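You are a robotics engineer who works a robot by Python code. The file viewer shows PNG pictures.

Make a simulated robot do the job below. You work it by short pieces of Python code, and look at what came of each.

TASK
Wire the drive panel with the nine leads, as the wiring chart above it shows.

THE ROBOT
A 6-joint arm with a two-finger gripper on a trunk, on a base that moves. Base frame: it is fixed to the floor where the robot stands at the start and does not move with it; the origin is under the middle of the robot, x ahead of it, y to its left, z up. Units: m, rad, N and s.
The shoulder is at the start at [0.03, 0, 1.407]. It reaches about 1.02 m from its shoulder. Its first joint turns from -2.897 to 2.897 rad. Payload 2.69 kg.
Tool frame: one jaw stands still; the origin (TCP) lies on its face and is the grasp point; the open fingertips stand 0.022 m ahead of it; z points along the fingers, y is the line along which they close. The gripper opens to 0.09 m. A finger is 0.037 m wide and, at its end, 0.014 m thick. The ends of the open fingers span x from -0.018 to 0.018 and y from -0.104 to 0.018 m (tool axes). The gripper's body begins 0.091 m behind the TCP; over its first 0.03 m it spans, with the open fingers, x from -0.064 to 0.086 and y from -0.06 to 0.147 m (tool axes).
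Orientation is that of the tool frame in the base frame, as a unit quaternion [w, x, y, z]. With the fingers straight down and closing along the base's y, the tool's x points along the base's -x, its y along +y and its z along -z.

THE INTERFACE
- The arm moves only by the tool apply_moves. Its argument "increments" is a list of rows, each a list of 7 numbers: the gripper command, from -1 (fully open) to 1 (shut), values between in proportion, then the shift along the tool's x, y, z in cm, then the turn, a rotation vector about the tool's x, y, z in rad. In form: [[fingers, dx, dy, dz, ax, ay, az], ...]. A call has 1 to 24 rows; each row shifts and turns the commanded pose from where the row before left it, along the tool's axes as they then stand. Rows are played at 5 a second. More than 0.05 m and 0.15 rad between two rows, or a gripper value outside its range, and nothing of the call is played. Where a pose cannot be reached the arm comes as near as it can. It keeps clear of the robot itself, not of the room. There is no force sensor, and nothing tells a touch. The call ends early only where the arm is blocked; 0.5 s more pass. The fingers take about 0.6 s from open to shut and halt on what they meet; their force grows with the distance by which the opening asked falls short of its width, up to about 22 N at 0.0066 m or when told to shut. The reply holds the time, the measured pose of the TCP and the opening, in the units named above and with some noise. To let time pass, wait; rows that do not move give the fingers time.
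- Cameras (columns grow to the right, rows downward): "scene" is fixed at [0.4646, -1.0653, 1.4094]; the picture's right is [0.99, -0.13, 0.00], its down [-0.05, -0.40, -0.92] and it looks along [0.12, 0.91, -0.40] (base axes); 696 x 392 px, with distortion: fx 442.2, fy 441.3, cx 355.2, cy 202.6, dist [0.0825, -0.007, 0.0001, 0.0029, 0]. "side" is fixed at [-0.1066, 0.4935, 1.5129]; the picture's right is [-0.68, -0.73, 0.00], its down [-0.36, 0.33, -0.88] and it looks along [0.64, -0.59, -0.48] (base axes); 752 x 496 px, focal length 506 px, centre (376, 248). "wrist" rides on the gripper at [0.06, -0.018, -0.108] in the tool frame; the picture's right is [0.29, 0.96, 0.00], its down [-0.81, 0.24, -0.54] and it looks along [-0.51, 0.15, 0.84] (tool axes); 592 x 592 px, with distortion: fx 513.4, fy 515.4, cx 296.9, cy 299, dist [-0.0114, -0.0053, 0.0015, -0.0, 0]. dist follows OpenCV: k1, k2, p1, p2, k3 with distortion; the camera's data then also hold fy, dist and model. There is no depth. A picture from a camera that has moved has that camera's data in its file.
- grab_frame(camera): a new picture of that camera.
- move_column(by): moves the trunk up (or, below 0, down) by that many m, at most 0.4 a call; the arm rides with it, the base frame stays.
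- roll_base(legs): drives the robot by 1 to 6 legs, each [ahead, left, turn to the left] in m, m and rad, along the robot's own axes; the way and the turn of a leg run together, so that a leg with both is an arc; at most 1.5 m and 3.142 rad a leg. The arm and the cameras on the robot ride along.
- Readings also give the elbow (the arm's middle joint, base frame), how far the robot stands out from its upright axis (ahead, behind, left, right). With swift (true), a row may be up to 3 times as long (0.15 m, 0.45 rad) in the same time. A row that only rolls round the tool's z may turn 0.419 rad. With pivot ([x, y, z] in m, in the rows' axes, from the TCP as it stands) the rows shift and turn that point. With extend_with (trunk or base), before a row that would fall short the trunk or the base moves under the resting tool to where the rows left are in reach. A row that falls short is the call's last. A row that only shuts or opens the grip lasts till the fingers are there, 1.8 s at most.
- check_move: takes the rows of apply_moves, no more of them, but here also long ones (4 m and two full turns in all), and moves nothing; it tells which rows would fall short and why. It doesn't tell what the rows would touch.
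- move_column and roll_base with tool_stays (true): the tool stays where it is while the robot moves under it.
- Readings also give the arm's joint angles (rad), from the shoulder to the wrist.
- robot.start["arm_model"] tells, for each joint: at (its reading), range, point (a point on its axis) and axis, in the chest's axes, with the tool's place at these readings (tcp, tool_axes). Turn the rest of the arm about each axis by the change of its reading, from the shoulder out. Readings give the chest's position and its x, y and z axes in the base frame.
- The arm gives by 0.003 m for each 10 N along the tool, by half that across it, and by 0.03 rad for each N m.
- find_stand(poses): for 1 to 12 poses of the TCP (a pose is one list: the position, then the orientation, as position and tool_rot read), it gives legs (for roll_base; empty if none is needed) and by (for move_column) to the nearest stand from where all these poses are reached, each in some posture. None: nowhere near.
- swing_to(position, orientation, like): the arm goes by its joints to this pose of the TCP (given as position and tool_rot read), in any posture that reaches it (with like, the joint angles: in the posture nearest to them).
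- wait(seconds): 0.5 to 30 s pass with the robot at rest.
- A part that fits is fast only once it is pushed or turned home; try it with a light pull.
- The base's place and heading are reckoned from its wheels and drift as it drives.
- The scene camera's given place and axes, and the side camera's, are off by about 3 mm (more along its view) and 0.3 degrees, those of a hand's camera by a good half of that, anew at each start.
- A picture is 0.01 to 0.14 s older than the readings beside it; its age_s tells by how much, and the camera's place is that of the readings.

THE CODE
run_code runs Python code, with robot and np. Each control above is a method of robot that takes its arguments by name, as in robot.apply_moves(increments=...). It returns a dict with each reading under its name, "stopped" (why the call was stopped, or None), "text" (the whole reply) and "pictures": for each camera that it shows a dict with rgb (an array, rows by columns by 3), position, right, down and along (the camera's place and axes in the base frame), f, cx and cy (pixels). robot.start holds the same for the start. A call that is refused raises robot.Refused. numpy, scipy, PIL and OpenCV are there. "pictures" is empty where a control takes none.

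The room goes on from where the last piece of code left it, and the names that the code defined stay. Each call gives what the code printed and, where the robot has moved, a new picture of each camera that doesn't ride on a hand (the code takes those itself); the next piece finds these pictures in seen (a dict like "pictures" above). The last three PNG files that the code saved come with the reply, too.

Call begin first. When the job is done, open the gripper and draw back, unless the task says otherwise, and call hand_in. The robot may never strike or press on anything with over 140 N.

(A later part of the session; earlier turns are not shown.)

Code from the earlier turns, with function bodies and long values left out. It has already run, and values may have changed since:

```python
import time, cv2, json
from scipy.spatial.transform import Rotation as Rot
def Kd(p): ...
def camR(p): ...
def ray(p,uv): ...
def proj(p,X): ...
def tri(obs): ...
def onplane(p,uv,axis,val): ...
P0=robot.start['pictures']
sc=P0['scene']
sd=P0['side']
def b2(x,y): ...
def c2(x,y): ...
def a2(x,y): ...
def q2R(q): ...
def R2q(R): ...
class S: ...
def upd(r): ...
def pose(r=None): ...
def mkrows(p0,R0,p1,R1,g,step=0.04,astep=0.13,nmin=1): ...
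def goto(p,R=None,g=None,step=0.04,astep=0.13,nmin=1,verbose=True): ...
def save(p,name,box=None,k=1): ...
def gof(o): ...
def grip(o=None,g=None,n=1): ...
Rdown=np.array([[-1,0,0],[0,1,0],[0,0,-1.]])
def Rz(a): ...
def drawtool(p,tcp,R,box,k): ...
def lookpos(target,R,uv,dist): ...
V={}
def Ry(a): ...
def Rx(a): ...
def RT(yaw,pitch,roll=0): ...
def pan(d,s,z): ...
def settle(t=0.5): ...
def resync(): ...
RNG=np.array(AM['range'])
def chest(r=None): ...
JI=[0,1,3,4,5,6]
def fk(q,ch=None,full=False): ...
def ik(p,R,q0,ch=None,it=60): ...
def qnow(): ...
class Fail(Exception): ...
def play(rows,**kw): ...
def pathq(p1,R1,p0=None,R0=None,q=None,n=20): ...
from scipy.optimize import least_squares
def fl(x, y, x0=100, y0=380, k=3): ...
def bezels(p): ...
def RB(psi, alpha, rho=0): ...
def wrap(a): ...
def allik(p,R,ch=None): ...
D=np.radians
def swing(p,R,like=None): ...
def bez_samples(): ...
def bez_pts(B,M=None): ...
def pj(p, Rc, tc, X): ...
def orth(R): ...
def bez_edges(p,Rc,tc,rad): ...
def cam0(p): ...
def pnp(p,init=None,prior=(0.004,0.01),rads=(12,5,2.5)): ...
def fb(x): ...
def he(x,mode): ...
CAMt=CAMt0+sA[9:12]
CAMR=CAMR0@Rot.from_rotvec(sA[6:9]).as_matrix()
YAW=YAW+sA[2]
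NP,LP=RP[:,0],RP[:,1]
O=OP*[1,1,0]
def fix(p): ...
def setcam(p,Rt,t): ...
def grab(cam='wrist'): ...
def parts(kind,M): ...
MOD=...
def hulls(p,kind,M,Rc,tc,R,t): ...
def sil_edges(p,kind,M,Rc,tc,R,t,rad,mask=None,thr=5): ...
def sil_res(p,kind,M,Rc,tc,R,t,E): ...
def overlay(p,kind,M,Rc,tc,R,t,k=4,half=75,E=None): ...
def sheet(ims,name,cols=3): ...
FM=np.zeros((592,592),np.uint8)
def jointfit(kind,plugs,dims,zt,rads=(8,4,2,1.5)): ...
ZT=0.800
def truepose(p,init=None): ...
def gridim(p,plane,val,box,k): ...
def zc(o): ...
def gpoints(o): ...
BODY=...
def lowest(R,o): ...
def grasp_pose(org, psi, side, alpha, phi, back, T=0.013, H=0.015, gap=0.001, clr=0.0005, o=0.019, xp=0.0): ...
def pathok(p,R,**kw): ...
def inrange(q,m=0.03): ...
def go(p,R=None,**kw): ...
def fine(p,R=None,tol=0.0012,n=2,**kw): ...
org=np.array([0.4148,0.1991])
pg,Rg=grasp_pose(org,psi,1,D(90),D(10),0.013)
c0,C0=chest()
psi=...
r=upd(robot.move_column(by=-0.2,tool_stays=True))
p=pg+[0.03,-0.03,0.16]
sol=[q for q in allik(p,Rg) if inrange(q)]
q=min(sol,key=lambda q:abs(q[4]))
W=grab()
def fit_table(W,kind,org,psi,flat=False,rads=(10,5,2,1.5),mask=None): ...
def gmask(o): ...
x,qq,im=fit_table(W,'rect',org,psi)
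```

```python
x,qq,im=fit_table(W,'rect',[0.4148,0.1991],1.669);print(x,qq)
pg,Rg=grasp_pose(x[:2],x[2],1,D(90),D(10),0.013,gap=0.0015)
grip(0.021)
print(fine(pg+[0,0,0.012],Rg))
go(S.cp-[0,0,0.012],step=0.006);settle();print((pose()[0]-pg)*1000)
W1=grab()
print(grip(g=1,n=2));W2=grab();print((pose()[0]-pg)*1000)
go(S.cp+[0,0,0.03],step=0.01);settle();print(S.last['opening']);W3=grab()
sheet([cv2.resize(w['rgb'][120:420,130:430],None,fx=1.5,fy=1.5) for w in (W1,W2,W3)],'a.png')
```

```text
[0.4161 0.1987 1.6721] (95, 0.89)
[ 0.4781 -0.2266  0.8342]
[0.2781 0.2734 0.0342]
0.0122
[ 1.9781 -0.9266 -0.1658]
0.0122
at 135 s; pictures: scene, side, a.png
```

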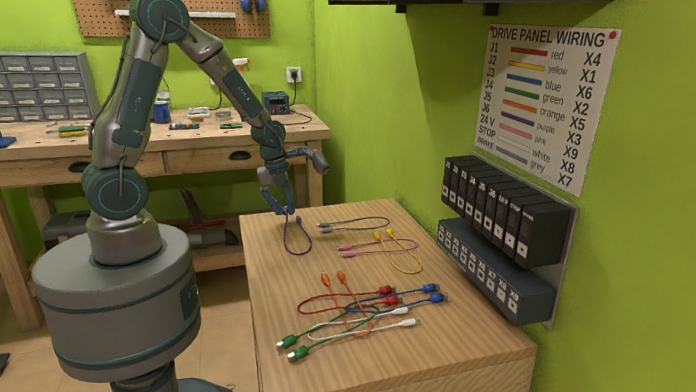

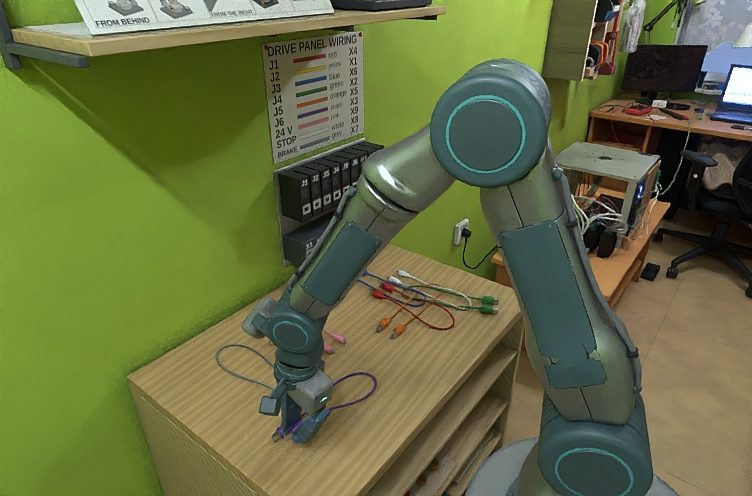

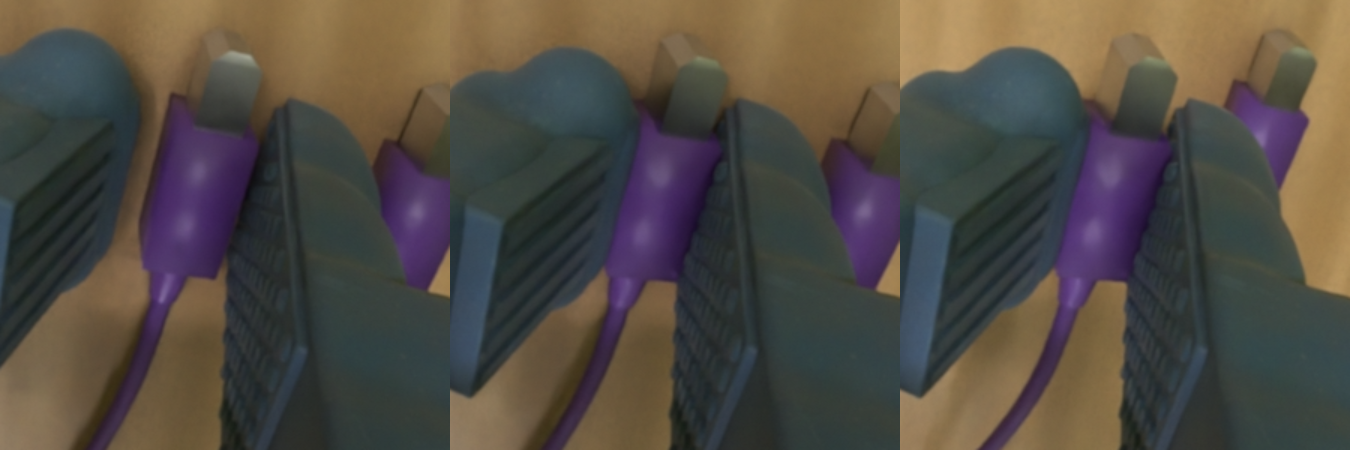

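```python
def plan(wps):
    q=qnow();p0,R0=S.cp,S.cR
    for p,R in wps:
        ok,q=pathok(p,R,p0=p0,R0=R0,q=q);p0,R0=np.array(p),R
        if not ok: return False,q
    return True,q
def run(wps,step=0.025,astep=0.1):
    ok,q=plan(wps)
    if not ok: raise Fail('plan not ok %s'%q)
    rows=[];p0,R0=S.cp,S.cR
    for p,R in wps:
        rows+=mkrows(p0,R0,np.array(p,float),R,S.g,step,astep);p0,R0=np.array(p,float),R
    S.cp,S.cR=p0,R0
    return play(rows)
def vg(xy,psi,dz=0,side=1,phi=10,**kw):
    p,R=grasp_pose(np.array(xy,float),D(psi),side,D(90),D(phi),0.013,gap=0,**kw);return p+[0,0,dz],R
run([vg((0.40,0.14),140,0.07),vg((0.38,0.05),186,0.09),vg((0.40,-0.04),230,0.08),vg((0.43,-0.09),280,0.03)]);print(qnow(),S.last['opening'])
A=grab('side')
p,R=vg((0.43,-0.09),280,0.001);print(fine(p+[0,0,0.008],R));go(S.cp-[0,0,0.008],step=0.004);settle()
W1=grab();grip(0.021,n=2);W2=grab();go(S.cp+[0,0,0.05],step=0.015);settle();W3=grab()
x,qq,im=fit_table(W3,'rect',[0.43,-0.09],D(280));print(x,qq)
sheet([cv2.resize(w['rgb'][120:420,130:430],None,fx=1.33,fy=1.33) for w in (W1,W2)]+[im],'a.png')
```

```text
[ 0.164  0.382  0.     2.143 -0.079  0.784 -1.843] 0.0122
[-0.7856  0.4068 -0.3658]
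[ 0.4211 -0.0914  4.4955] (12, 0.67)
at 149 s; pictures: scene, side, a.png
```

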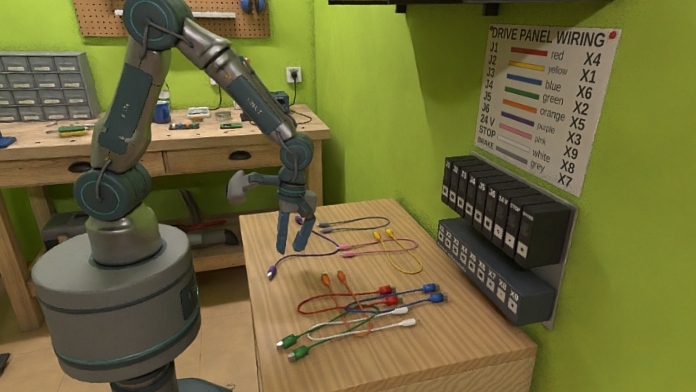

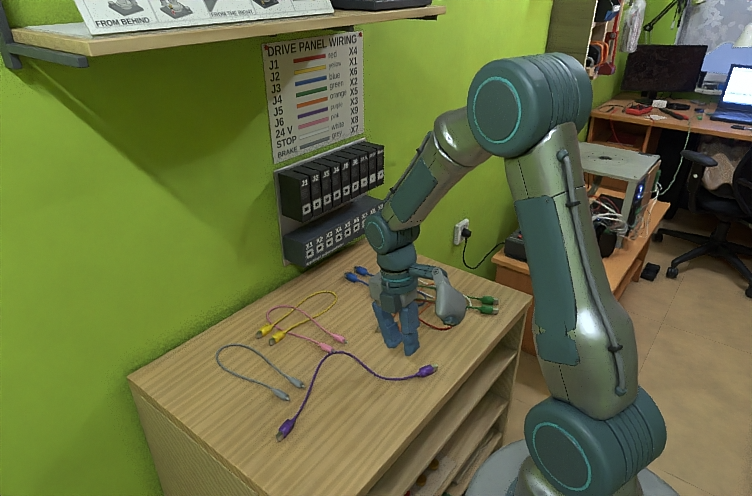

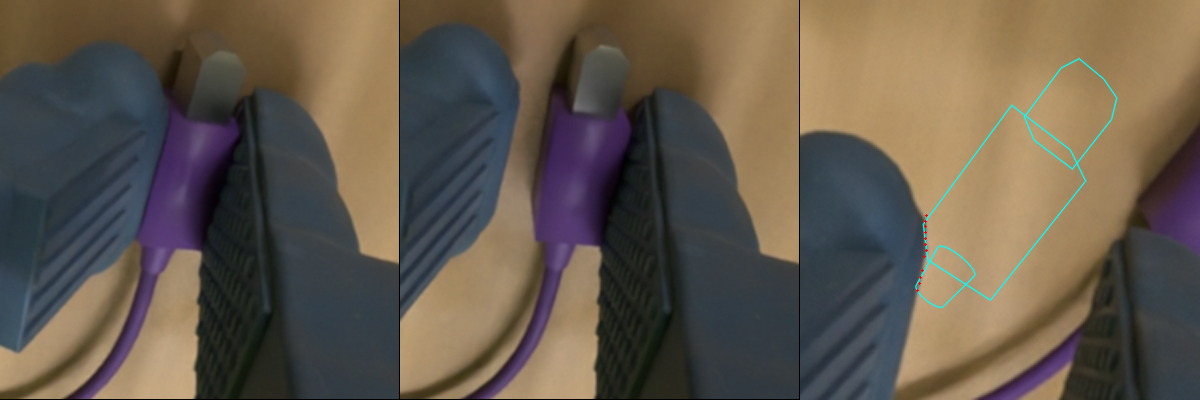

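```python
def ortho(p,z=0.806,d=(-0.47,0.08),s=(-0.48,0.35),k=1300,grid=True):
    ds=np.arange(d[1],d[0],-1/k);ss=np.arange(s[0],s[1],1/k);SS,DD=np.meshgrid(ss,ds)
    X=O+DD.reshape(-1,1)*NP-SS.reshape(-1,1)*LP+[0,0,z]
    u=pj(p,camR(p),p['position'],X).reshape(*SS.shape,2).astype(np.float32)
    im=cv2.remap(p['rgb'],u[...,0],u[...,1],cv2.INTER_CUBIC)
    if grid:
        for a in np.arange(-0.5,0.4,0.1):
            y=int((d[1]-a)*k);x=int((a-s[0])*k)
            cv2.putText(im,'%.1f'%a,(2,y+4),0,0.45,(255,255,255),1);cv2.putText(im,'%.1f'%a,(x-14,12),0,0.45,(255,255,255),1)
            for b in np.arange(-0.5,0.4,0.1): cv2.drawMarker(im,(int((b-s[0])*k),y),(255,255,255),cv2.MARKER_CROSS,7,1)
    return im
def ds(p):
    p=np.array(p,float);return np.array([(p[:2]-O[:2])@NP[:2],-(p[:2]-O[:2])@LP[:2]])
def xy(d,s): return pan(d,s,0)[:2]
grip(0.09);go(S.cp+[0,0,0.08]);settle();W=grab()
save(W,'a.png',k=1.3)
save(ortho(grab('side')),'b.png')
```

```text
at 151 s; pictures: scene, side, a.png, b.png
```

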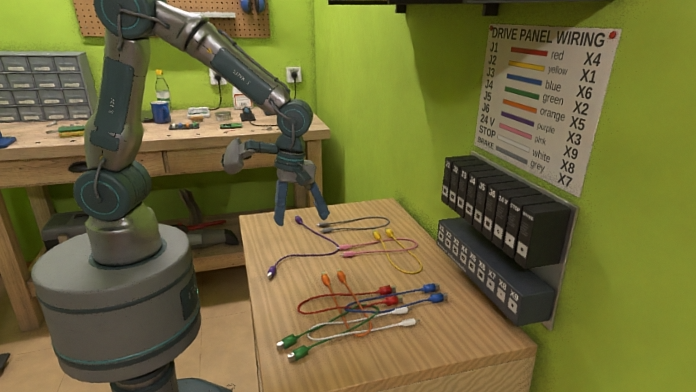

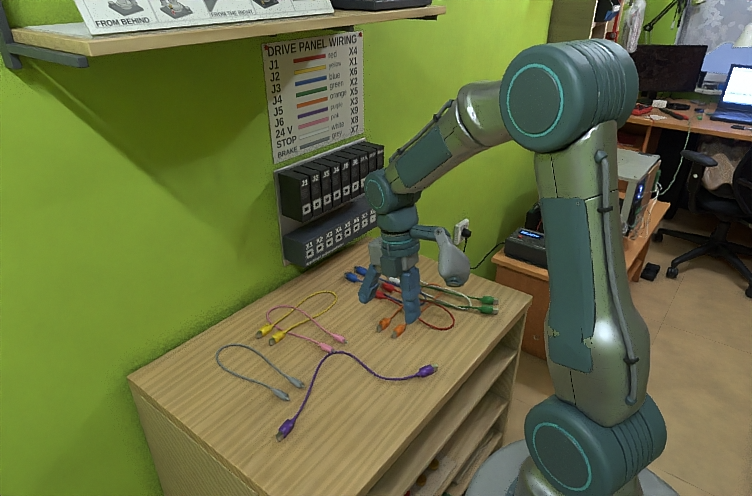

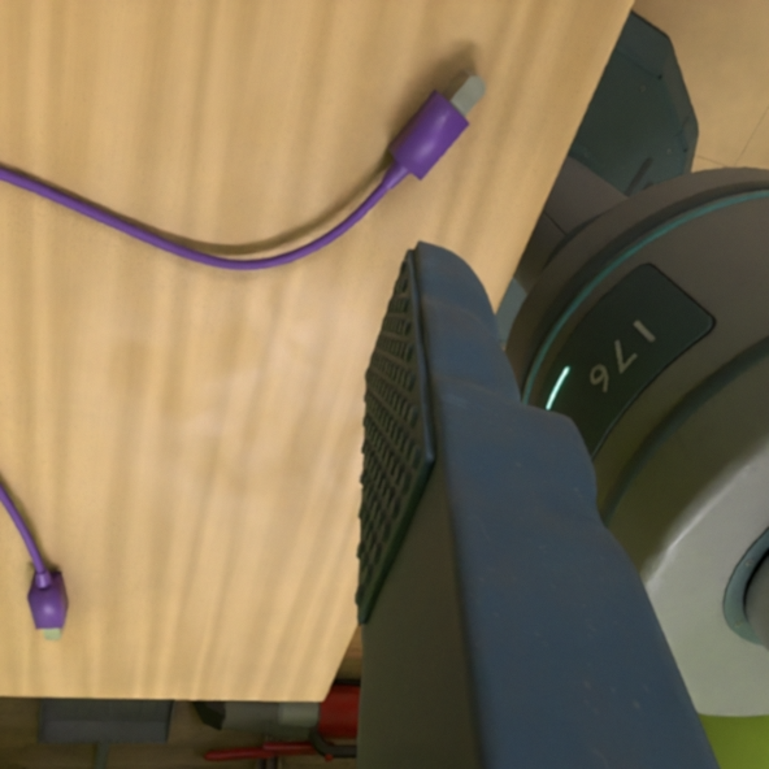

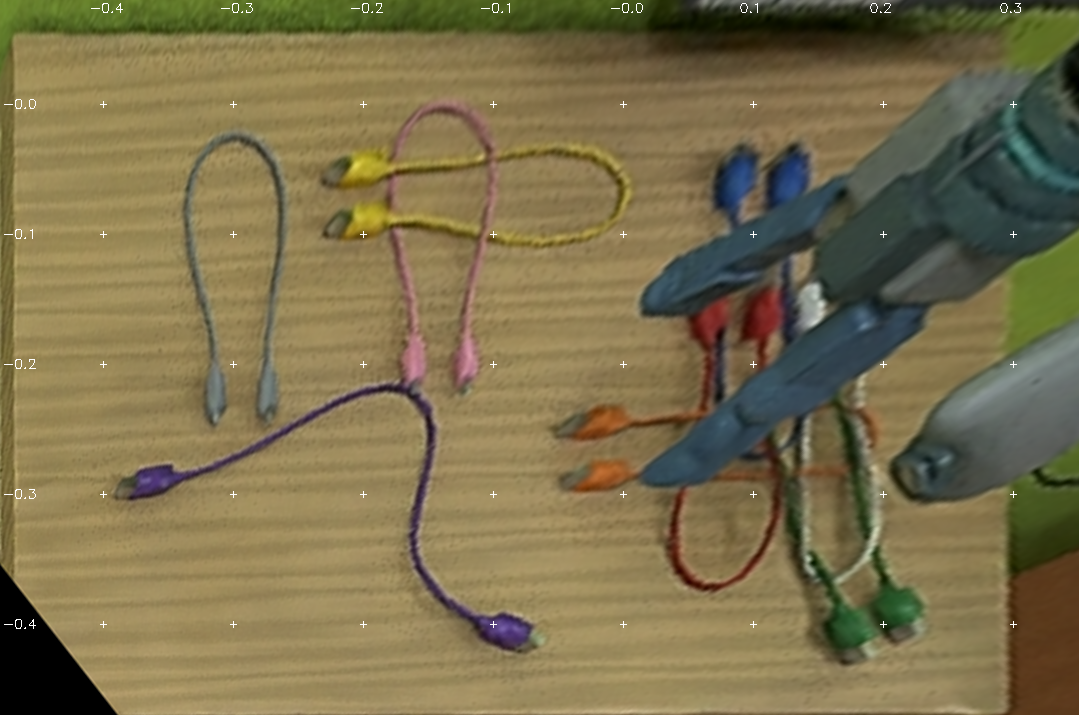

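```python
def fit_free(W,kind,R0,t0,Rc=None,tc=None,rads=(8,4,2,1.5),mask=None,sig=(0.3,0.3,0.3,0.01,0.01,0.01),extra=None):
    M=MOD[kind];Rc=camR(W) if Rc is None else Rc;tc=W['position'] if tc is None else tc;x=np.zeros(6)
    un=lambda x:(W,kind,M,Rc,tc,R0@Rot.from_rotvec(x[:3]).as_matrix(),t0+x[3:])
    for rad in rads:
        E=sil_edges(*un(x),rad,FM if mask is None else mask)
        f=lambda y:np.r_[sil_res(*un(y),E),0.5*y/np.array(sig),[] if extra is None else extra(*un(y)[5:])]
        s=least_squares(f,x,loss='cauchy',f_scale=max(0.4,rad/4),x_scale=[.03]*3+[1e-3]*3);x=s.x
    r=s.fun[:len(E)]
    return un(x)[5],un(x)[6],(len(r),round(float((np.abs(r)<0.7).mean()),2)),overlay(*un(x),k=3,half=70,E=E)
a=onplane(W,(452/1.3,108/1.3),2,0.812);b=onplane(W,(408/1.3,163/1.3),2,0.812);ps=np.arctan2(*(a-b)[[1,0]]);print(a,np.degrees(ps))
ims=[]
for flat in (False,True):
    x,qq,im=fit_table(W,'rect',a[:2],ps,flat);print(flat,x,qq);ims.append(im)
sheet(ims,'a.png')
```

```text
[ 0.3857 -0.1127  0.812 ] -102.88820432515374
False [ 0.3847 -0.1131 -1.8202] (76, 0.87)
True [ 0.3852 -0.113  -1.7906] (56, 0.71)
at 151 s; pictures: a.png
```

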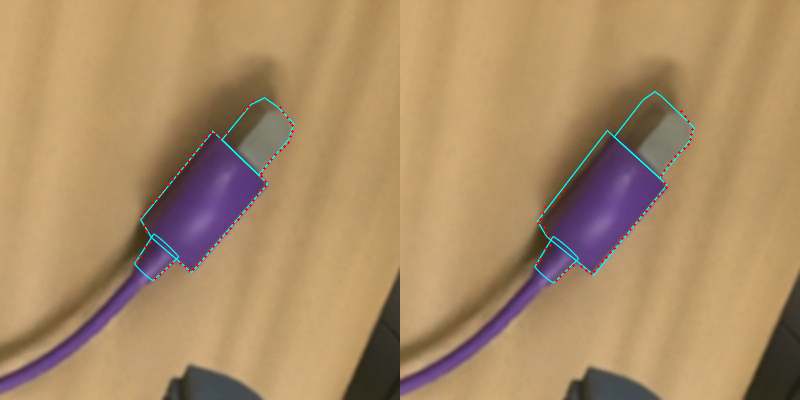

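```python
x,qq,im=fit_table(W,'rect',a[:2],ps,False)
pg,Rg=grasp_pose(x[:2],x[2],1,D(25),D(3),0.0205,gap=0.0015,xp=-0.0135,o=0.021);print(pg,lowest(Rg,0.021)+pg[2]-ZT,BODY@Rg[2]+pg[2]-ZT)
print(allik(pg,Rg),allik(pg+[0,0,0.06],Rg),qnow())
print(plan([(pg+[0,0,0.06],Rg),(pg,Rg)]))
```

```text
[ 0.3819 -0.094   0.8265] [0.0005 0.0019 0.0074 0.0031 0.034  0.0354 0.0408 0.0366 0.0016 0.026 ] [0.0252 0.0268 0.0374 0.0862 0.0248 0.0269 0.0229 0.048  0.0501 0.1498 0.1319 0.1328 0.1309]
[array([-0.2639,  0.7351,  0.    ,  2.176 ,  2.1848, -1.2592,  2.8763]), array([-0.2639,  0.7351,  0.    ,  2.176 , -0.9568,  1.2592, -0.2653])] [array([-0.2637,  0.5868,  0.    ,  2.198 ,  2.2134, -1.3335,  2.7701]), array([-0.2637,  0.5868,  0.    ,  2.198 , -0.9282,  1.3335, -0.3715])] [ 0.168  0.213  0.     2.054 -0.066  1.037 -1.876]
(True, array([-0.2641,  0.7347,  0.    ,  2.1761, -0.9567,  1.2595, -0.2655]))
at 151 s; pictures: none, as the robot has not moved
```

```python
go(S.cp+[0.05,0,0.06])
p=pg+[0.03,0.03,0.15];q=allik(p,Rg)[0];swing(p,Rg,like=q);grip(0.03)
print(fine(pg+[0,0,0.03]-0.015*Rg[:,2],Rg));W=grab()
x,qq,im=fit_table(W,'rect',x[:2],x[2]);print(x,qq);sheet([W['rgb'],im],'a.png')
```

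```text
swung [ 0.4122 -0.0649  0.977 ] [-0.314  0.44   0.     2.073  2.286 -1.525  2.573] 158.5
[-0.2764  0.2201 -0.6592]
[ 0.3847 -0.1113 -1.8258] (102, 0.89)
at 162 s; pictures: scene, side, a.png
```

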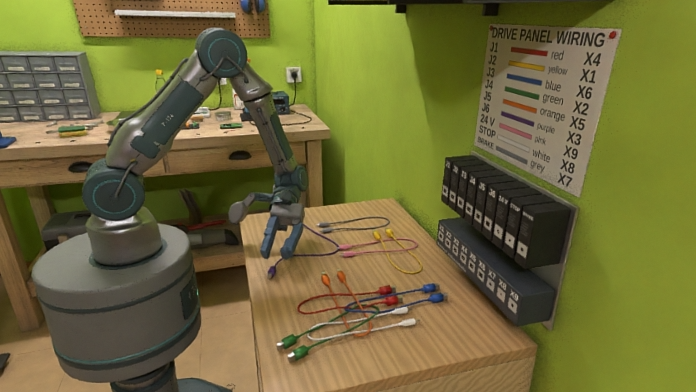

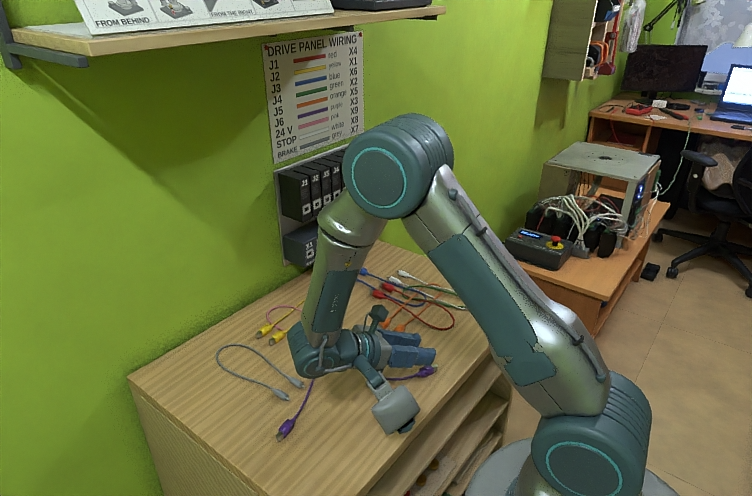

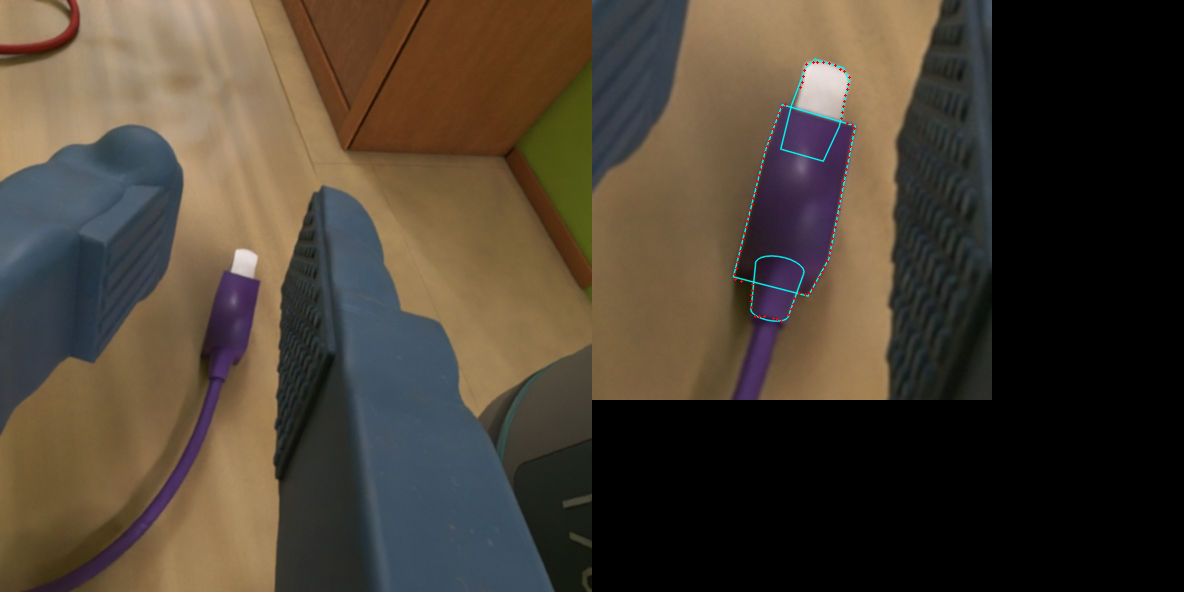

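```python
pg,Rg=grasp_pose(x[:2],x[2],1,D(25),D(3),0.0205,gap=0.0015,xp=-0.0135,o=0.021)
grip(0.021)
print(fine(pg+[0,0,0.018],Rg));print(fine(pg+[0,0,0.005],Rg,n=1))
go(S.cp-[0,0,0.005],step=0.005);settle();print((pose()[0]-pg)*1000)
W1=grab();x1,qq,im1=fit_table(W1,'rect',x[:2],x[2],rads=(5,2,1.5));print(x1,qq)
print(grip(g=1,n=2));print((pose()[0]-pg)*1000)
go(S.cp+[0,0,0.03],step=0.01);settle();print(S.last['opening']);W3=grab()
Rh0=W1['R'].T@Rz(x1[2]);th0=W1['R'].T@(np.r_[x1[:2],ZT+0.0075]-W1['tcp']);print(th0*1000)
th0[1]=-0.0062
Rh,th,qq,im=fit_free(W3,'rect',Rh0,th0,CAMR,CAMt,sig=(0.1,0.1,0.1,0.003,0.003,0.003));print(qq,th*1000,np.degrees(Rot.from_matrix(Rh0.T@Rh).as_rotvec()),Rh)
sheet([im1,im,cv2.resize(W3['rgb'][170:470,100:400],None,fx=1.4,fy=1.4)],'a.png')
```

```text
[ 0.6598 -0.1886 -0.4286]
[-0.0402 -1.0886  0.5714]
[-0.9402 -0.2886 -0.5286]
[ 0.3839 -0.1123 -1.8255] (94, 0.87)
0.0119
[-1.0402 -0.6886 -0.5286]
0.0119
[-8.1911 -8.3237 24.6288]
(75, 0.77) [-8.5637 -6.37   24.7737] [ 0.9675 -0.4375  0.3194] [[ 0.426   0.064   0.9025]
 [-0.002  -0.9974  0.0716]
 [ 0.9047 -0.0323 -0.4247]]
at 169 s; pictures: scene, side, a.png
```

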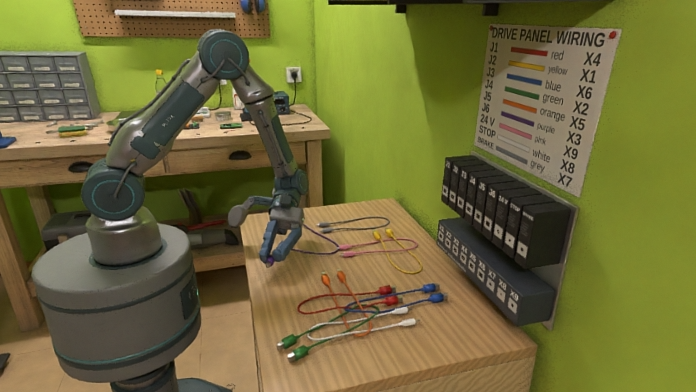

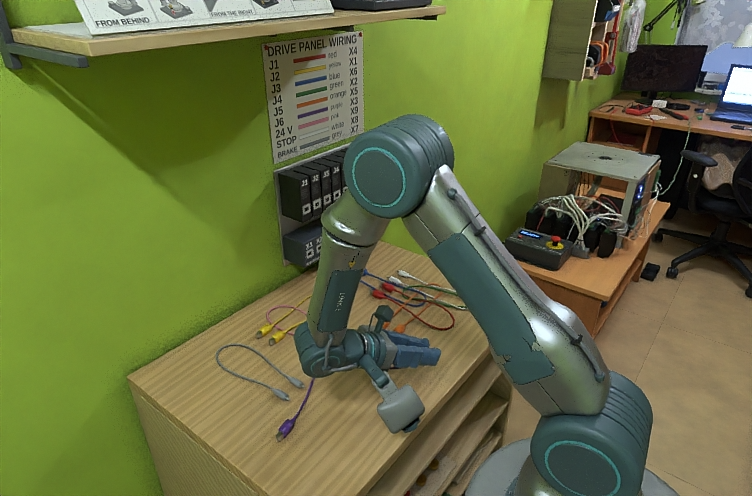

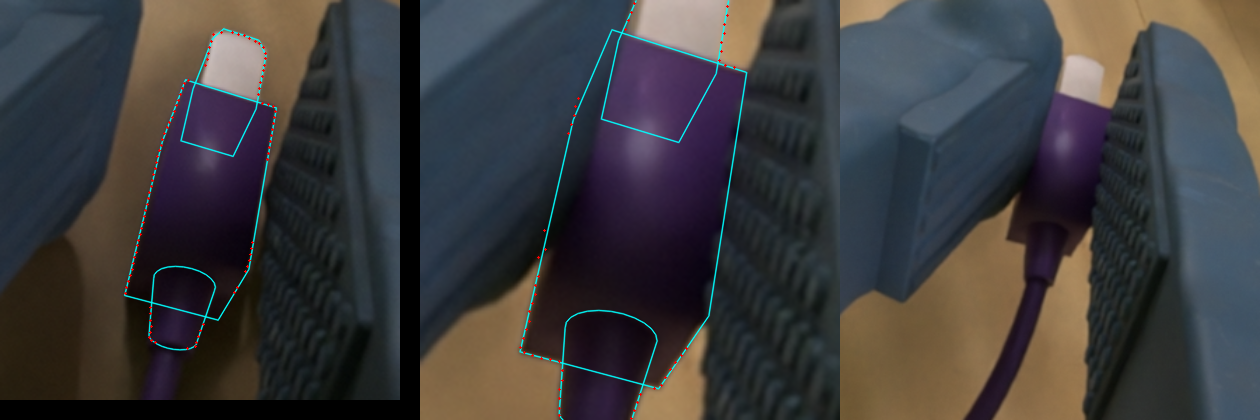

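```python
COL=dict(purple=(95,45,115),yellow=(190,150,15),red=(175,30,25),blue=(30,65,135),green=(40,100,40),orange=(205,100,25),pink=(200,110,130),white=(195,190,170),grey=(100,100,95),wood=(165,125,80),wood2=(110,80,45),wood3=(125,110,50),wood4=(185,150,115),grip=(60,80,95),wall=(115,135,35))
KIND={c:'rect' for c in COL};KIND.update(pink='barrel',grey='barrel',white='jack')
def chroma(a):
    a=np.asarray(a,np.float32)+6;return a/a.sum(-1,keepdims=True)
def cmask(im,col):
    c=chroma(cv2.GaussianBlur(im,(0,0),0.8));d=lambda k:np.linalg.norm(c-chroma(COL[k]),axis=-1)
    oth=[k for k in COL if k!=col and not({k,col}=={'white','grey'})]
    m=(d(col)<np.min([d(k) for k in oth],0))
    if col=='white': m&=im.mean(-1)>115
    return m.astype(np.float32)
def gmask(o):
    m=FM.copy()
    if o<0.075:
        ang=np.arcsin((0.046-o-0.009)/0.0915);u_=np.array([0,np.sin(ang),np.cos(ang)]);v_=np.array([0,np.cos(ang),-np.sin(ang)]);h=np.array([0,-0.046,-0.085])
        P=[h+u_*a+v_*b+[x,0,0] for a in(0.045,0.093) for b in(-0.017,0.0085) for x in(-0.0185,0.0185)]
        P+=[h+u_*(0.0915+0.0098*np.cos(t)*c)+v_*0.0098*np.sin(t)*c+[x*(0.0135+0.0098*s_),0,0] for t in np.linspace(0,6.28,12) for x in(-1,1) for c,s_ in[(1,0),(0.7,0.7),(0,1)]]
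        u=pj(P0['wrist'],CAMR,CAMt,np.array(P));cv2.fillConvexPoly(m,cv2.convexHull(u.astype(np.int32)),1)
        P=[h+u_*a+v_*b+[x,0,0] for a in(0.02,0.06) for b in(-0.017,0.004) for x in(-0.0185,0.0185)]
        u=pj(P0['wrist'],CAMR,CAMt,np.array(P));cv2.fillConvexPoly(m,cv2.convexHull(u.astype(np.int32)),1)
    return m
def find(W,col,c,half=0.05,psi=None,dpsi=180,n=1,z=0.809):
    k=1000;g=np.arange(-half-0.04,half+0.04,1/k);XX,YY=np.meshgrid(c[0]+g,c[1]+g)
    u=pj(W,camR(W),W['position'],np.c_[XX.ravel(),YY.ravel(),np.full(XX.size,z)]).reshape(*XX.shape,2).astype(np.float32)
    m=cmask(W['rgb'],col)
    if 'fixed' in W: m[gmask(W['opening'])>0]=0.15
    m=cv2.remap(m,u[...,0],u[...,1],cv2.INTER_LINEAR,borderValue=0.15)
    t=np.arange(-40,41);TX,TY=np.meshgrid(t,t);best=np.full(m.shape,-9.);bp=np.zeros(m.shape)
    for a in (np.arange(0,360,6) if psi is None else np.degrees(psi)+np.arange(-dpsi,dpsi+1,5)):
        A=TX*np.cos(D(a))+TY*np.sin(D(a));B=np.abs(-TX*np.sin(D(a))+TY*np.cos(D(a)))
        body=(np.abs(A)<12)&(B<6);tail=(A<-14)&(A>-27)&(B<2.5);nose=(A>16)&(A<28)&(B<5);side=(np.abs(A)<22)&(B>10)&(B<14)
        if col in('grey','white'): nose=(A>27)&(A<36)&(B<4)
        T=body/body.sum()+0.35*tail/tail.sum()-0.4*nose/nose.sum()-0.6*side/side.sum()
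        s=cv2.filter2D(m,-1,T.astype(np.float32));I=s>best;best[I]=s[I];bp[I]=a
    best[np.hypot(XX-c[0],YY-c[1])>half]=-9;out=[]
    for i in range(n):
        j=np.unravel_index(best.argmax(),best.shape);a=D(bp[j])
        out.append((np.array([XX[j]+0.013*np.cos(a),YY[j]+0.013*np.sin(a),wrap(a)]),float(best[j])))
        best[np.hypot(XX-XX[j],YY-YY[j])<0.016]=-9
    return out
def locate(W,col,c,half=0.04,psi=None,dpsi=180,n=1):
    out=[]
    for x0,sc_ in find(W,col,c,half,psi,dpsi,n):
        c_=[(*fit_table(W,KIND[col],x0[:2],x0[2],fl_,rads=(7,4,2,1.5)),fl_) for fl_ in([False,True] if KIND[col]=='rect' else [False])]
        x,qq,im,fl_=max(c_,key=lambda r:r[1][0]*r[1][1])
        print(col,'score %.2f'%sc_,'ds',ds(x).round(4),'psi %.1f'%np.degrees(x[2]),'flat' if fl_ else 'up',[r[1] for r in c_]);out.append((x,fl_,im))
    return out
go(S.cp-[0,0,0.029],step=0.008);settle();grip(0.021,n=2);go(S.cp+[0,0,0.05],step=0.015);grip(0.09);go(S.cp+[0.01,0.03,0.06]);settle()
W=grab();o=locate(W,'purple',[0.385,-0.10],0.06)
im=W['rgb'].copy();im[gmask(0.03)>0]//=2
im2=W3['rgb'].copy();im2[gmask(0.012)>0]//=2
sheet([W['rgb'],o[0][2],im2],'a.png')
```

```text
purple score 1.31 ds [-0.4142 -0.0791] psi -105.3 up [(70, 0.96), (35, 0.71)]
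at 175 s; pictures: scene, side, a.png
```

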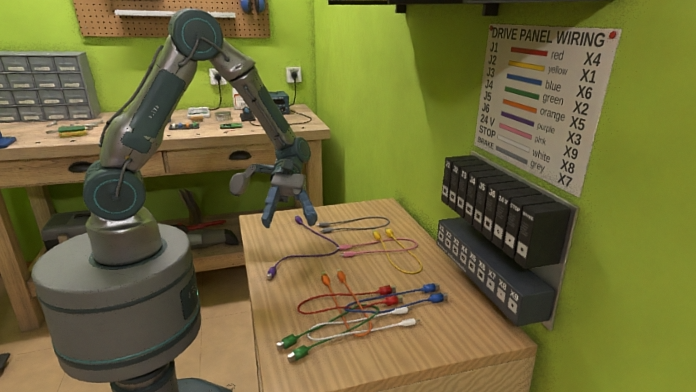

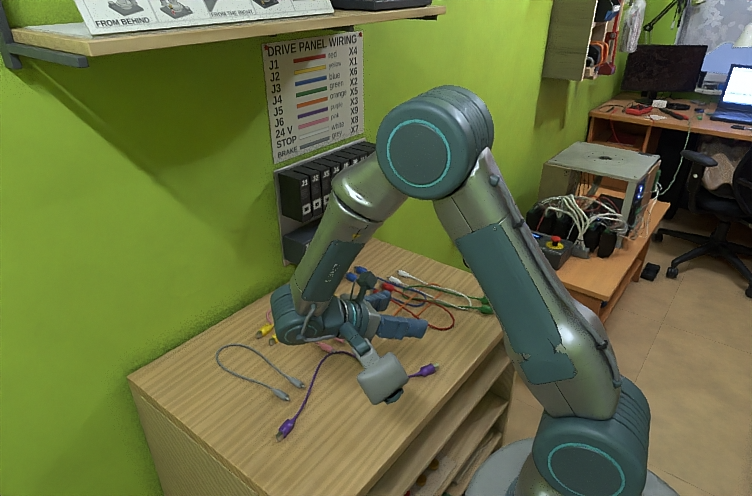

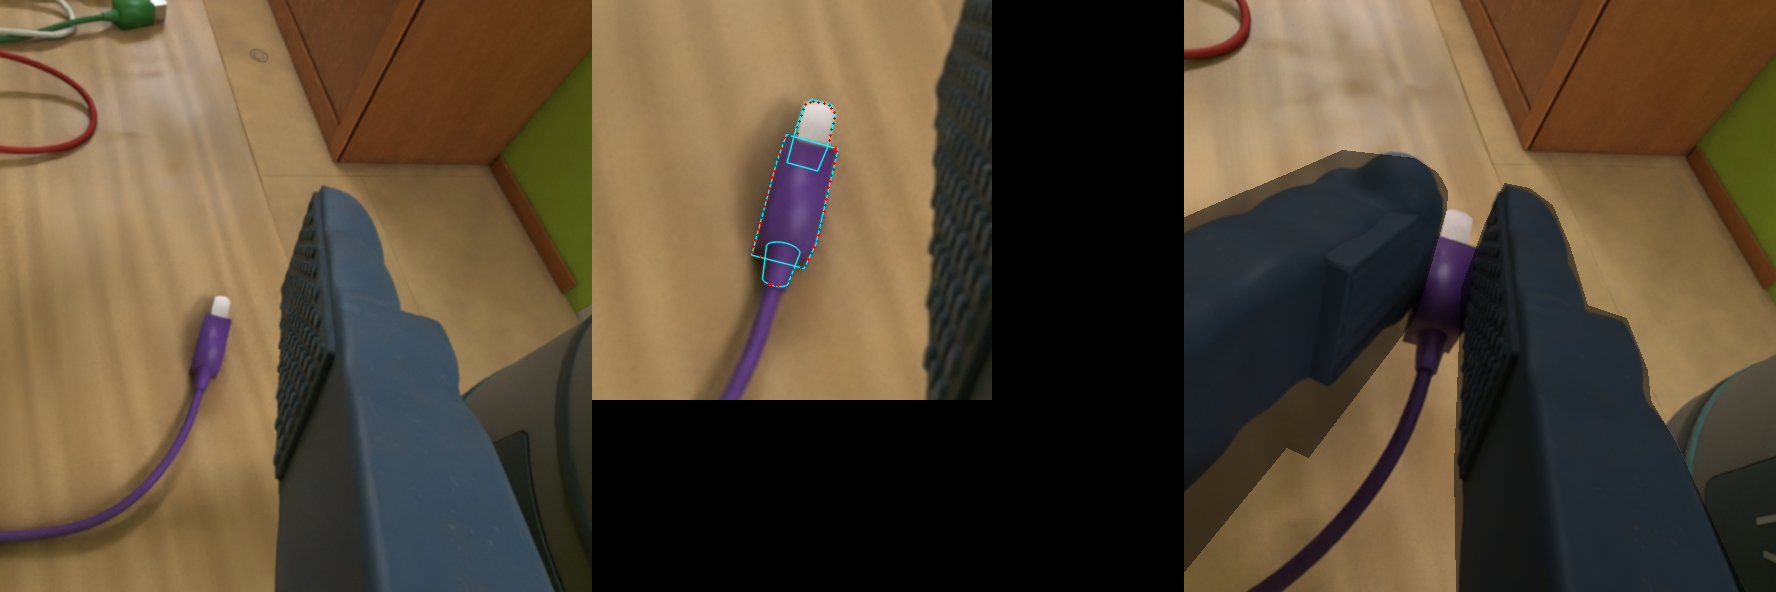

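```python
def travel(p,R,branch=None,q7=None,zsafe=0.98):
    p=np.array(p,float)
    def good(q): return inrange(q) and (branch is None or q[5]*branch>0) and (q7 is None or abs(q[6]-q7)<2.5)
    z=max(zsafe,p[2]);up=np.r_[S.cp[:2],max(S.cp[2],zsafe)]
    wps=[(up,S.cR),(np.r_[p[:2],z],R),(p,R)]
    ok,q=plan(wps)
    if ok and good(q): run(wps,step=0.04,astep=0.13);return
    sol=[q for q in allik(np.r_[p[:2],z],R) if good(q) and pathok(p,R,p0=np.r_[p[:2],z],R0=R,q=q)[0]]
    if not sol: raise Fail('no posture %s'%allik(p,R))
    q=min(sol,key=lambda q:abs(q[4]))
    go(up);swing(np.r_[p[:2],z],R,like=q);go(p)
def vpose(x,side,phi,kind='rect',flat=False,back=0.013,gap=0.0015,clr=0.0005):
    T,H=(0.015,0.013) if flat else (0.013,0.015)
    if kind!='rect': H=0.0065+0.0065*np.tan(D(phi)/2)
    return grasp_pose(x[:2],x[2],side,D(90),D(phi),back,T=T,H=H,gap=gap,clr=clr,o=T+0.007)
def descend(pg,Rg,h=0.018):
    fine(pg+[0,0,h],Rg,n=1);fine(pg+[0,0,0.005],Rg,n=1)
    go(S.cp-[0,0,0.005],step=0.005);settle();return ((pose()[0]-pg)*1000).round(1)
def vpick(col,x0,side=1,phi=10,q7=None,lift=0.03,half=0.015,back=0.013,dpsi=40):
    pg,Rg=vpose(x0,side,phi);grip(0.04)
    travel(pg+[0,0,0.055],Rg,branch=1,q7=q7);settle();W=grab()
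    c=x0[:2]-0.013*np.array([np.cos(x0[2]),np.sin(x0[2])])
    x,flat,im=locate(W,col,c,half,x0[2],dpsi)[0]
    pg,Rg=vpose(x,side,phi,KIND[col],flat,back);grip(0.023 if flat else 0.021)
    print('descend',descend(pg,Rg));o=grip(g=1,n=2)
    S.held=dict(col=col,x=x,p=S.cp.copy(),R=S.cR.copy())
    go(S.cp+[0,0,lift],step=0.01);settle();print('opening',o,S.last['opening'],'q',qnow());W2=grab()
    sheet([im,cv2.resize(W2['rgb'][100:500,100:500],None,fx=1,fy=1)],'a.png')
def hp(d,s,psi,dz):
    # tool pose that puts the held plug at panel coordinates (d,s), yaw psi (deg), dz above the table
    h=S.held;Q=Rz(D(psi)-h['x'][2])
    return np.r_[xy(d,s),0]+Q@(h['p']-np.r_[h['x'][:2],0])+[0,0,dz],Q@h['R']
def release(o=0.024,up=0.06):
    settle();grip(o,n=2);go(S.cp+[0,0,up],step=0.015)
vpick('purple',o[0][0])
run([hp(-0.42,-0.17,210,0.07),hp(-0.41,-0.28,150,0.07),hp(-0.39,-0.385,105,0.02),hp(-0.39,-0.39,99,0.001)]);release()
```

```text
swung [ 0.381  -0.1007  0.9793] [ 0.281  0.103  0.     2.108  0.     1.105 -1.587] 183.3
purple score 1.28 ds [-0.4135 -0.0782] psi -105.2 up [(97, 0.9), (56, 0.75)]
descend [-0.1  0.3  0.1]
opening 0.0119 0.0119 q [ 0.284  0.325  0.     2.236  0.     0.757 -1.59 ]
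at 204 s; pictures: scene, side, a.png
```

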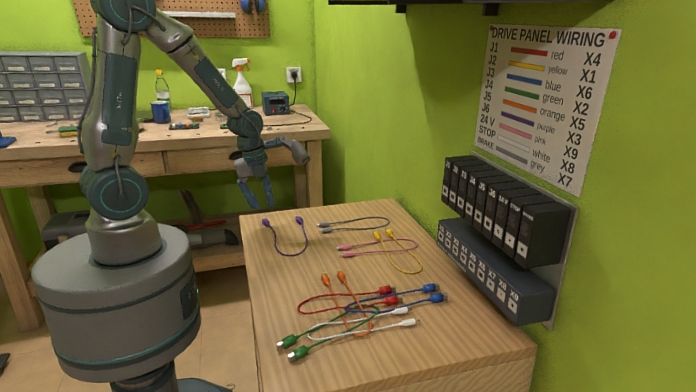

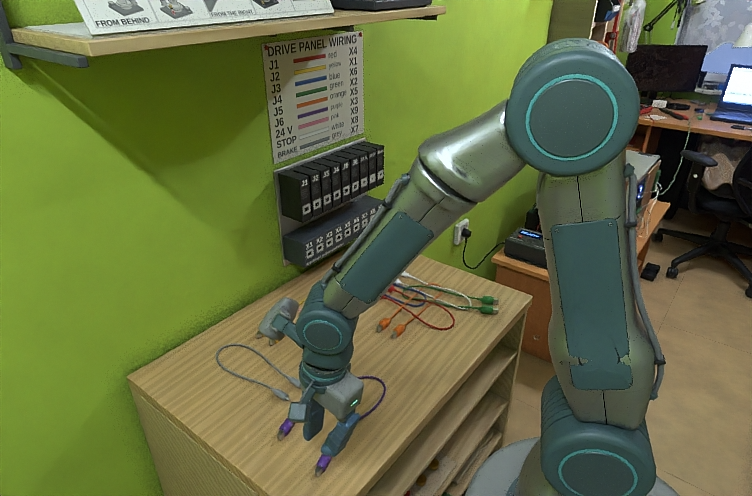

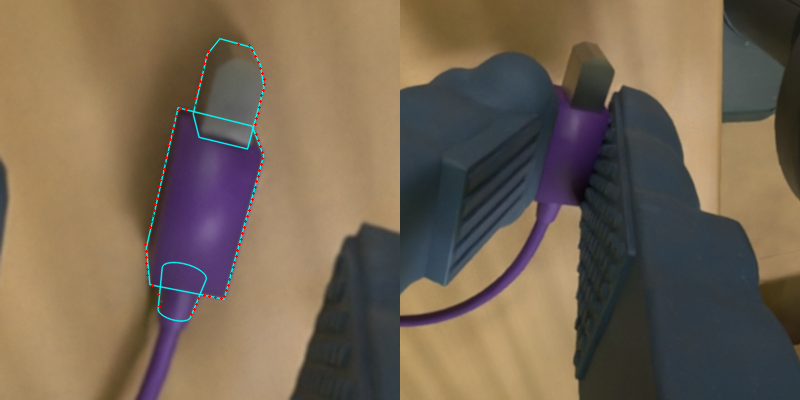

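```python
def lpose(x,kind,flat,alpha=25,phi=3,back=0.0205,gap=0.0015,clr=0.0005):
    T,H=(0.015,0.013) if flat else (0.013,0.015)
    if kind!='rect': H=0.0065
    return grasp_pose(x[:2],x[2],1,D(alpha),D(phi),back,T=T,H=H,gap=gap,clr=clr,xp=-0.0135,o=T+0.007)
def lapproach(col,x0,branch=None,alpha=25,phi=3,half=0.015,dpsi=40,h=0.035,**kw):
    pg,Rg=lpose(x0,KIND[col],False,alpha,phi,**kw);grip(0.035)
    travel(pg+[0,0,h]-0.015*Rg[:,2],Rg,branch=branch);settle();W=grab()
    c=x0[:2]-0.013*np.array([np.cos(x0[2]),np.sin(x0[2])])
    x,flat,im=locate(W,col,c,half,x0[2],dpsi)[0];S.W=W;S.im=im
    return x,flat
def lgrasp(col,x,flat,alpha=25,phi=3,lift=0.03,**kw):
    kind=KIND[col];pg,Rg=lpose(x,kind,flat,alpha,phi,**kw);grip(0.023 if flat else 0.021)
    print('descend',descend(pg,Rg));o=grip(g=1,n=2);pm,Rm=pose()
    S.held=dict(col=col,x=x,p=S.cp.copy(),R=S.cR.copy())
    Rh0=Rm.T@Rz(x[2])@(Rx(np.pi/2) if flat else np.eye(3));th0=Rm.T@(np.r_[x[:2],ZT+(0.0075 if kind=='rect' and not flat else 0.0065)]-pm)
    th0[1]=-0.0073 if flat else -0.0063
    S.Rh,S.th,S.kind=Rh0,th0,kind
    go(S.cp+[0,0,lift],step=0.01);settle();print('opening',o,S.last['opening'],'q',qnow())
    return inhand()
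def inhand(W=None,sig=(0.08,0.1,0.08,0.003,0.001,0.003),rads=(6,3,2,1.5)):
    W=W or grab();S.W=W
    if S.kind!='rect': sig=(1e-3,)+tuple(sig[1:])
    Rh,th,qq,im=fit_free(W,S.kind,S.Rh,S.th,CAMR,CAMt,sig=sig,rads=rads,mask=gmask(W['opening']))
    print('in hand',qq,(th*1000).round(1),'alpha %.1f'%np.degrees(np.arctan2(Rh[0,0],Rh[2,0])),'side %.1f'%np.degrees(np.arcsin(Rh[1,0])),'roll %.1f'%np.degrees(np.arcsin(min(Rh[1,1:],key=abs))),'open',W['opening'])
    S.Rh,S.th=Rh,th;S.imh=im
    return im
x,flat=lapproach('blue',np.array([0.7679,-0.2155,0.1624]),branch=1)
print(qnow());im=lgrasp('blue',x,flat);sheet([S.im,im],'a.png')
```

```text
blue score 0.81 ds [-0.0509  0.0829] psi 7.1 up [(44, 0.77), (32, 0.81)]
[0.475 0.792 0.    1.789 2.231 0.726 0.421]
descend [ 1.2 -0.4  0.4]
opening 0.0114 0.0114 q [0.457 0.829 0.    1.74  2.29  0.691 0.412]
in hand (51, 0.9) [-10.4  -5.8  24.1] alpha 27.0 side -0.1 roll -0.7 open 0.0114
at 219 s; pictures: scene, side, a.png
```

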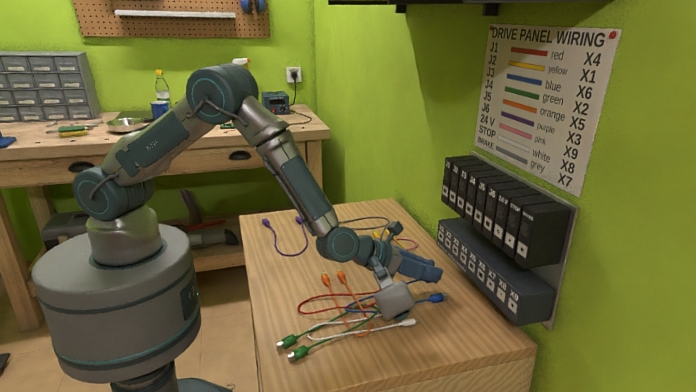

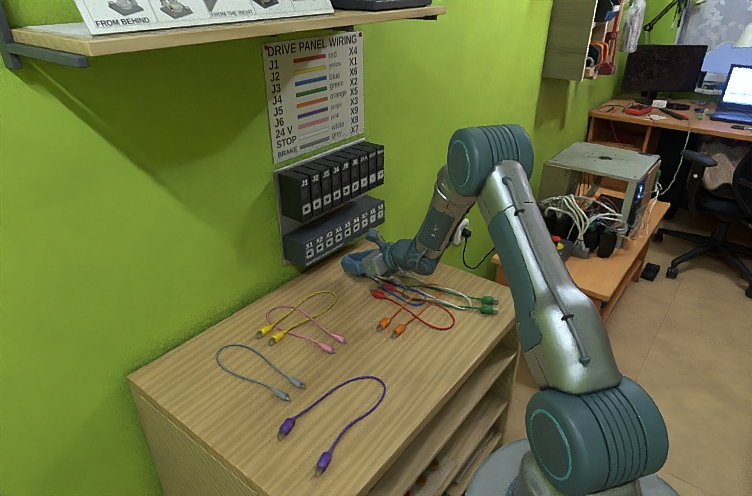

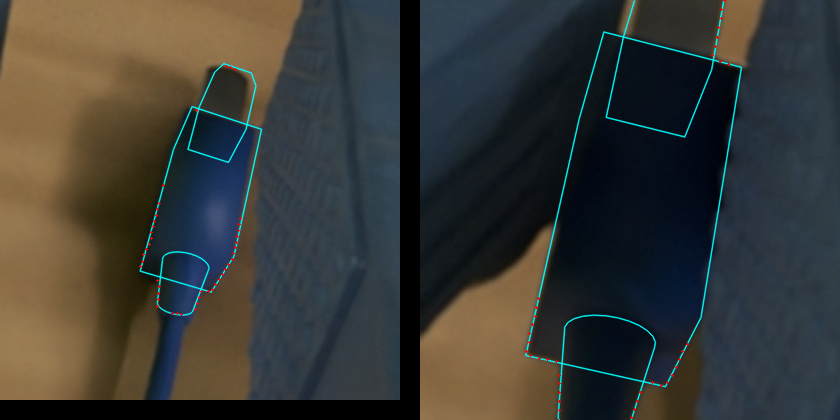

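```python
def onface(p,uv,d=0):
    v=ray(p,uv);o=p['position'];X=o+v*((d+(O-o)@NP)/(v@NP));return np.r_[ds(X),X[2]].round(4)
f2=lambda x,y:(591-((x+.5)/2-.5),591-((y+.5)/2-.5))
for k,pts in {'p2':[(706,520),(884,560),(1102,608),(167,393),(95,662),(30,975),(700,1165)],'p1':[(775,540),(793,542),(985,582),(430,1125)],'p4':[(755,540),(700,845),(620,1180)]}.items():
    for u in pts: print(k,u,onface(V[k],f2(*u)))
print(onface(sc,a2(455,783)),onface(sc,a2(140,590)),onface(sd,(259/5+250,797/5+20)))
# reach check for the pivot pose
for yaw in (9,20):
  for pit in (0,-10):
    R=RB(D(yaw),D(pit),0);print(yaw,pit,plan([(pan(-0.06,0.09,0.9),S.cR),(pan(-0.03,0.09,0.975),R)]))
for al in (0,-10):
  for s_ in (0,0.072,0.288): print(al,s_,allik(pan(-0.025,s_,1.02),RB(YAW,D(al),D(-90))),allik(pan(-0.025,s_,0.9),RB(YAW,D(al),D(-90)))[1:])
```

```text
p2 (706, 520) [-0.      0.0926  0.9835]
p2 (884, 560) [0.     0.124  0.9839]
p2 (1102, 608) [-0.      0.1604  0.9844]
p2 (167, 393) [ 0.     -0.0148  0.9834]
p2 (95, 662) [ 0.     -0.0183  0.9285]
p2 (30, 975) [ 0.     -0.0188  0.8624]
p2 (700, 1165) [0.     0.1194 0.8701]
p1 (775, 540) [0.     0.0174 0.983 ]
p1 (793, 542) [0.     0.0205 0.9833]
p1 (985, 582) [-0.      0.0528  0.9842]
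p1 (430, 1125) [-0.     -0.018   0.8626]
p4 (755, 540) [-0.      0.3041  0.9822]
p4 (700, 845) [-0.      0.3077  0.9279]
p4 (620, 1180) [0.     0.3084 0.8643]
[-0.      0.274   1.0933] [-0.     -0.0162  1.0932] [-0.     -0.0091  1.0922]
9 0 (True, array([0.4611, 0.8377, 0.    , 1.6582, 2.4148, 1.06  , 0.4118]))
9 -10 (True, array([0.4574, 0.9193, 0.    , 1.6321, 2.5038, 1.2641, 0.3438]))
20 0 (True, array([0.5171, 0.8921, 0.    , 1.5356, 2.1429, 1.1344, 0.5831]))
20 -10 (True, array([0.5126, 0.9699, 0.    , 1.5107, 2.2584, 1.313 , 0.5029]))
0 0 [array([ 0.3223,  0.6857,  0.    ,  1.8177, -0.5788, -1.017 ,  1.9031]), array([ 0.3223,  0.6857,  0.    ,  1.8177,  2.5628,  1.017 , -1.2385])] [array([ 0.322 ,  0.922 ,  0.    ,  1.7794,  2.6159,  1.1856, -1.3549])]
0 0.072 [array([ 0.4325,  0.7496,  0.    ,  1.6823, -0.7267, -1.002 ,  2.0189]), array([ 0.4325,  0.7496,  0.    ,  1.6823,  2.4149,  1.002 , -1.1226])] [array([ 0.4322,  0.9725,  0.    ,  1.6437,  2.4795,  1.1438, -1.257 ])]
0 0.288 [array([ 0.6828,  1.0762,  0.    ,  0.9986, -1.1638, -0.9512,  2.5055]), array([ 0.6828,  1.0762,  0.    ,  0.9986,  1.9778,  0.9512, -0.6361])] [array([ 0.6825,  1.2674,  0.    ,  0.9434,  2.0603,  1.0101, -0.7839])]
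-10 0 [array([ 0.384 ,  0.7257,  0.    ,  1.7328, -0.8459, -1.078 ,  2.063 ]), array([ 0.384 ,  0.7257,  0.    ,  1.7328,  2.2957,  1.078 , -1.0786])] [array([ 0.3837,  0.9533,  0.    ,  1.6944,  2.3589,  1.208 , -1.2298])]
-10 0.072 [array([ 0.4857,  0.7996,  0.    ,  1.5768, -0.979 , -1.0812,  2.1833]), array([ 0.4857,  0.7996,  0.    ,  1.5768,  2.1626,  1.0812, -0.9583])] [array([ 0.4854,  1.014 ,  0.    ,  1.5376,  2.2296,  1.1838, -1.1152])]
-10 0.288 [array([ 0.7155,  1.2033,  0.    ,  0.734 , -1.3669, -1.09  ,  2.7245]), array([ 0.7155,  1.2033,  0.    ,  0.734 ,  1.7747,  1.09  , -0.4171])] [array([ 0.7152,  1.3999,  0.    ,  0.6527,  1.8315,  1.1163, -0.5428])]
at 219 s; pictures: none, as the robot has not moved
```

```python
R=RB(YAW,0,0)
run([(pan(-0.07,0.085,0.90),S.cR),(pan(-0.05,0.078,0.974),R)])
print(fine(pan(-0.05,0.078,0.974),R));W=grab();t,Rt,info=truepose(W);print('true',ds(t),t[2],info['n']);ims=[inhand(W)]
print(fine(pan(-0.0255,0.078,0.974),R,step=0.01));W=grab();t,Rt,info=truepose(W);print('true',ds(t),t[2],info['n'])
def rot_inhand(da,piv=(-0.015,0,0.003)):
    Q=Ry(D(da));piv=np.array(piv);S.Rh=Q@S.Rh;S.th=piv+Q@(S.th-piv)
go(S.cp+[0,0,0.016],step=0.004);settle();W=grab();t,Rt,info=truepose(W);print('true',ds(t),t[2],info['n'])
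rot_inhand(-12);ims.append(inhand(W,sig=(0.1,0.3,0.1,0.004,0.001,0.004),rads=(10,6,3,2,1.5)));ims.append(W['rgb'][130:550,80:500])
sheet(ims,'a.png')
```

```text
[ 0.6289  0.2831 -0.7   ]
true [-0.049   0.0771] 0.9729906142515292 147
in hand (38, 0.84) [-10.3  -5.9  22.5] alpha 30.8 side -0.3 roll 0.3 open 0.0114
[ 0.6484 -0.7606 -1.1   ]
true [-0.0251  0.0777] 0.9725161568927143 137
true [-0.0256  0.0779] 0.9849180485085386 162
in hand (28, 0.93) [-9.  -6.8 13.7] alpha 13.1 side -0.4 roll 1.1 open 0.0114
at 229 s; pictures: scene, side, a.png
```

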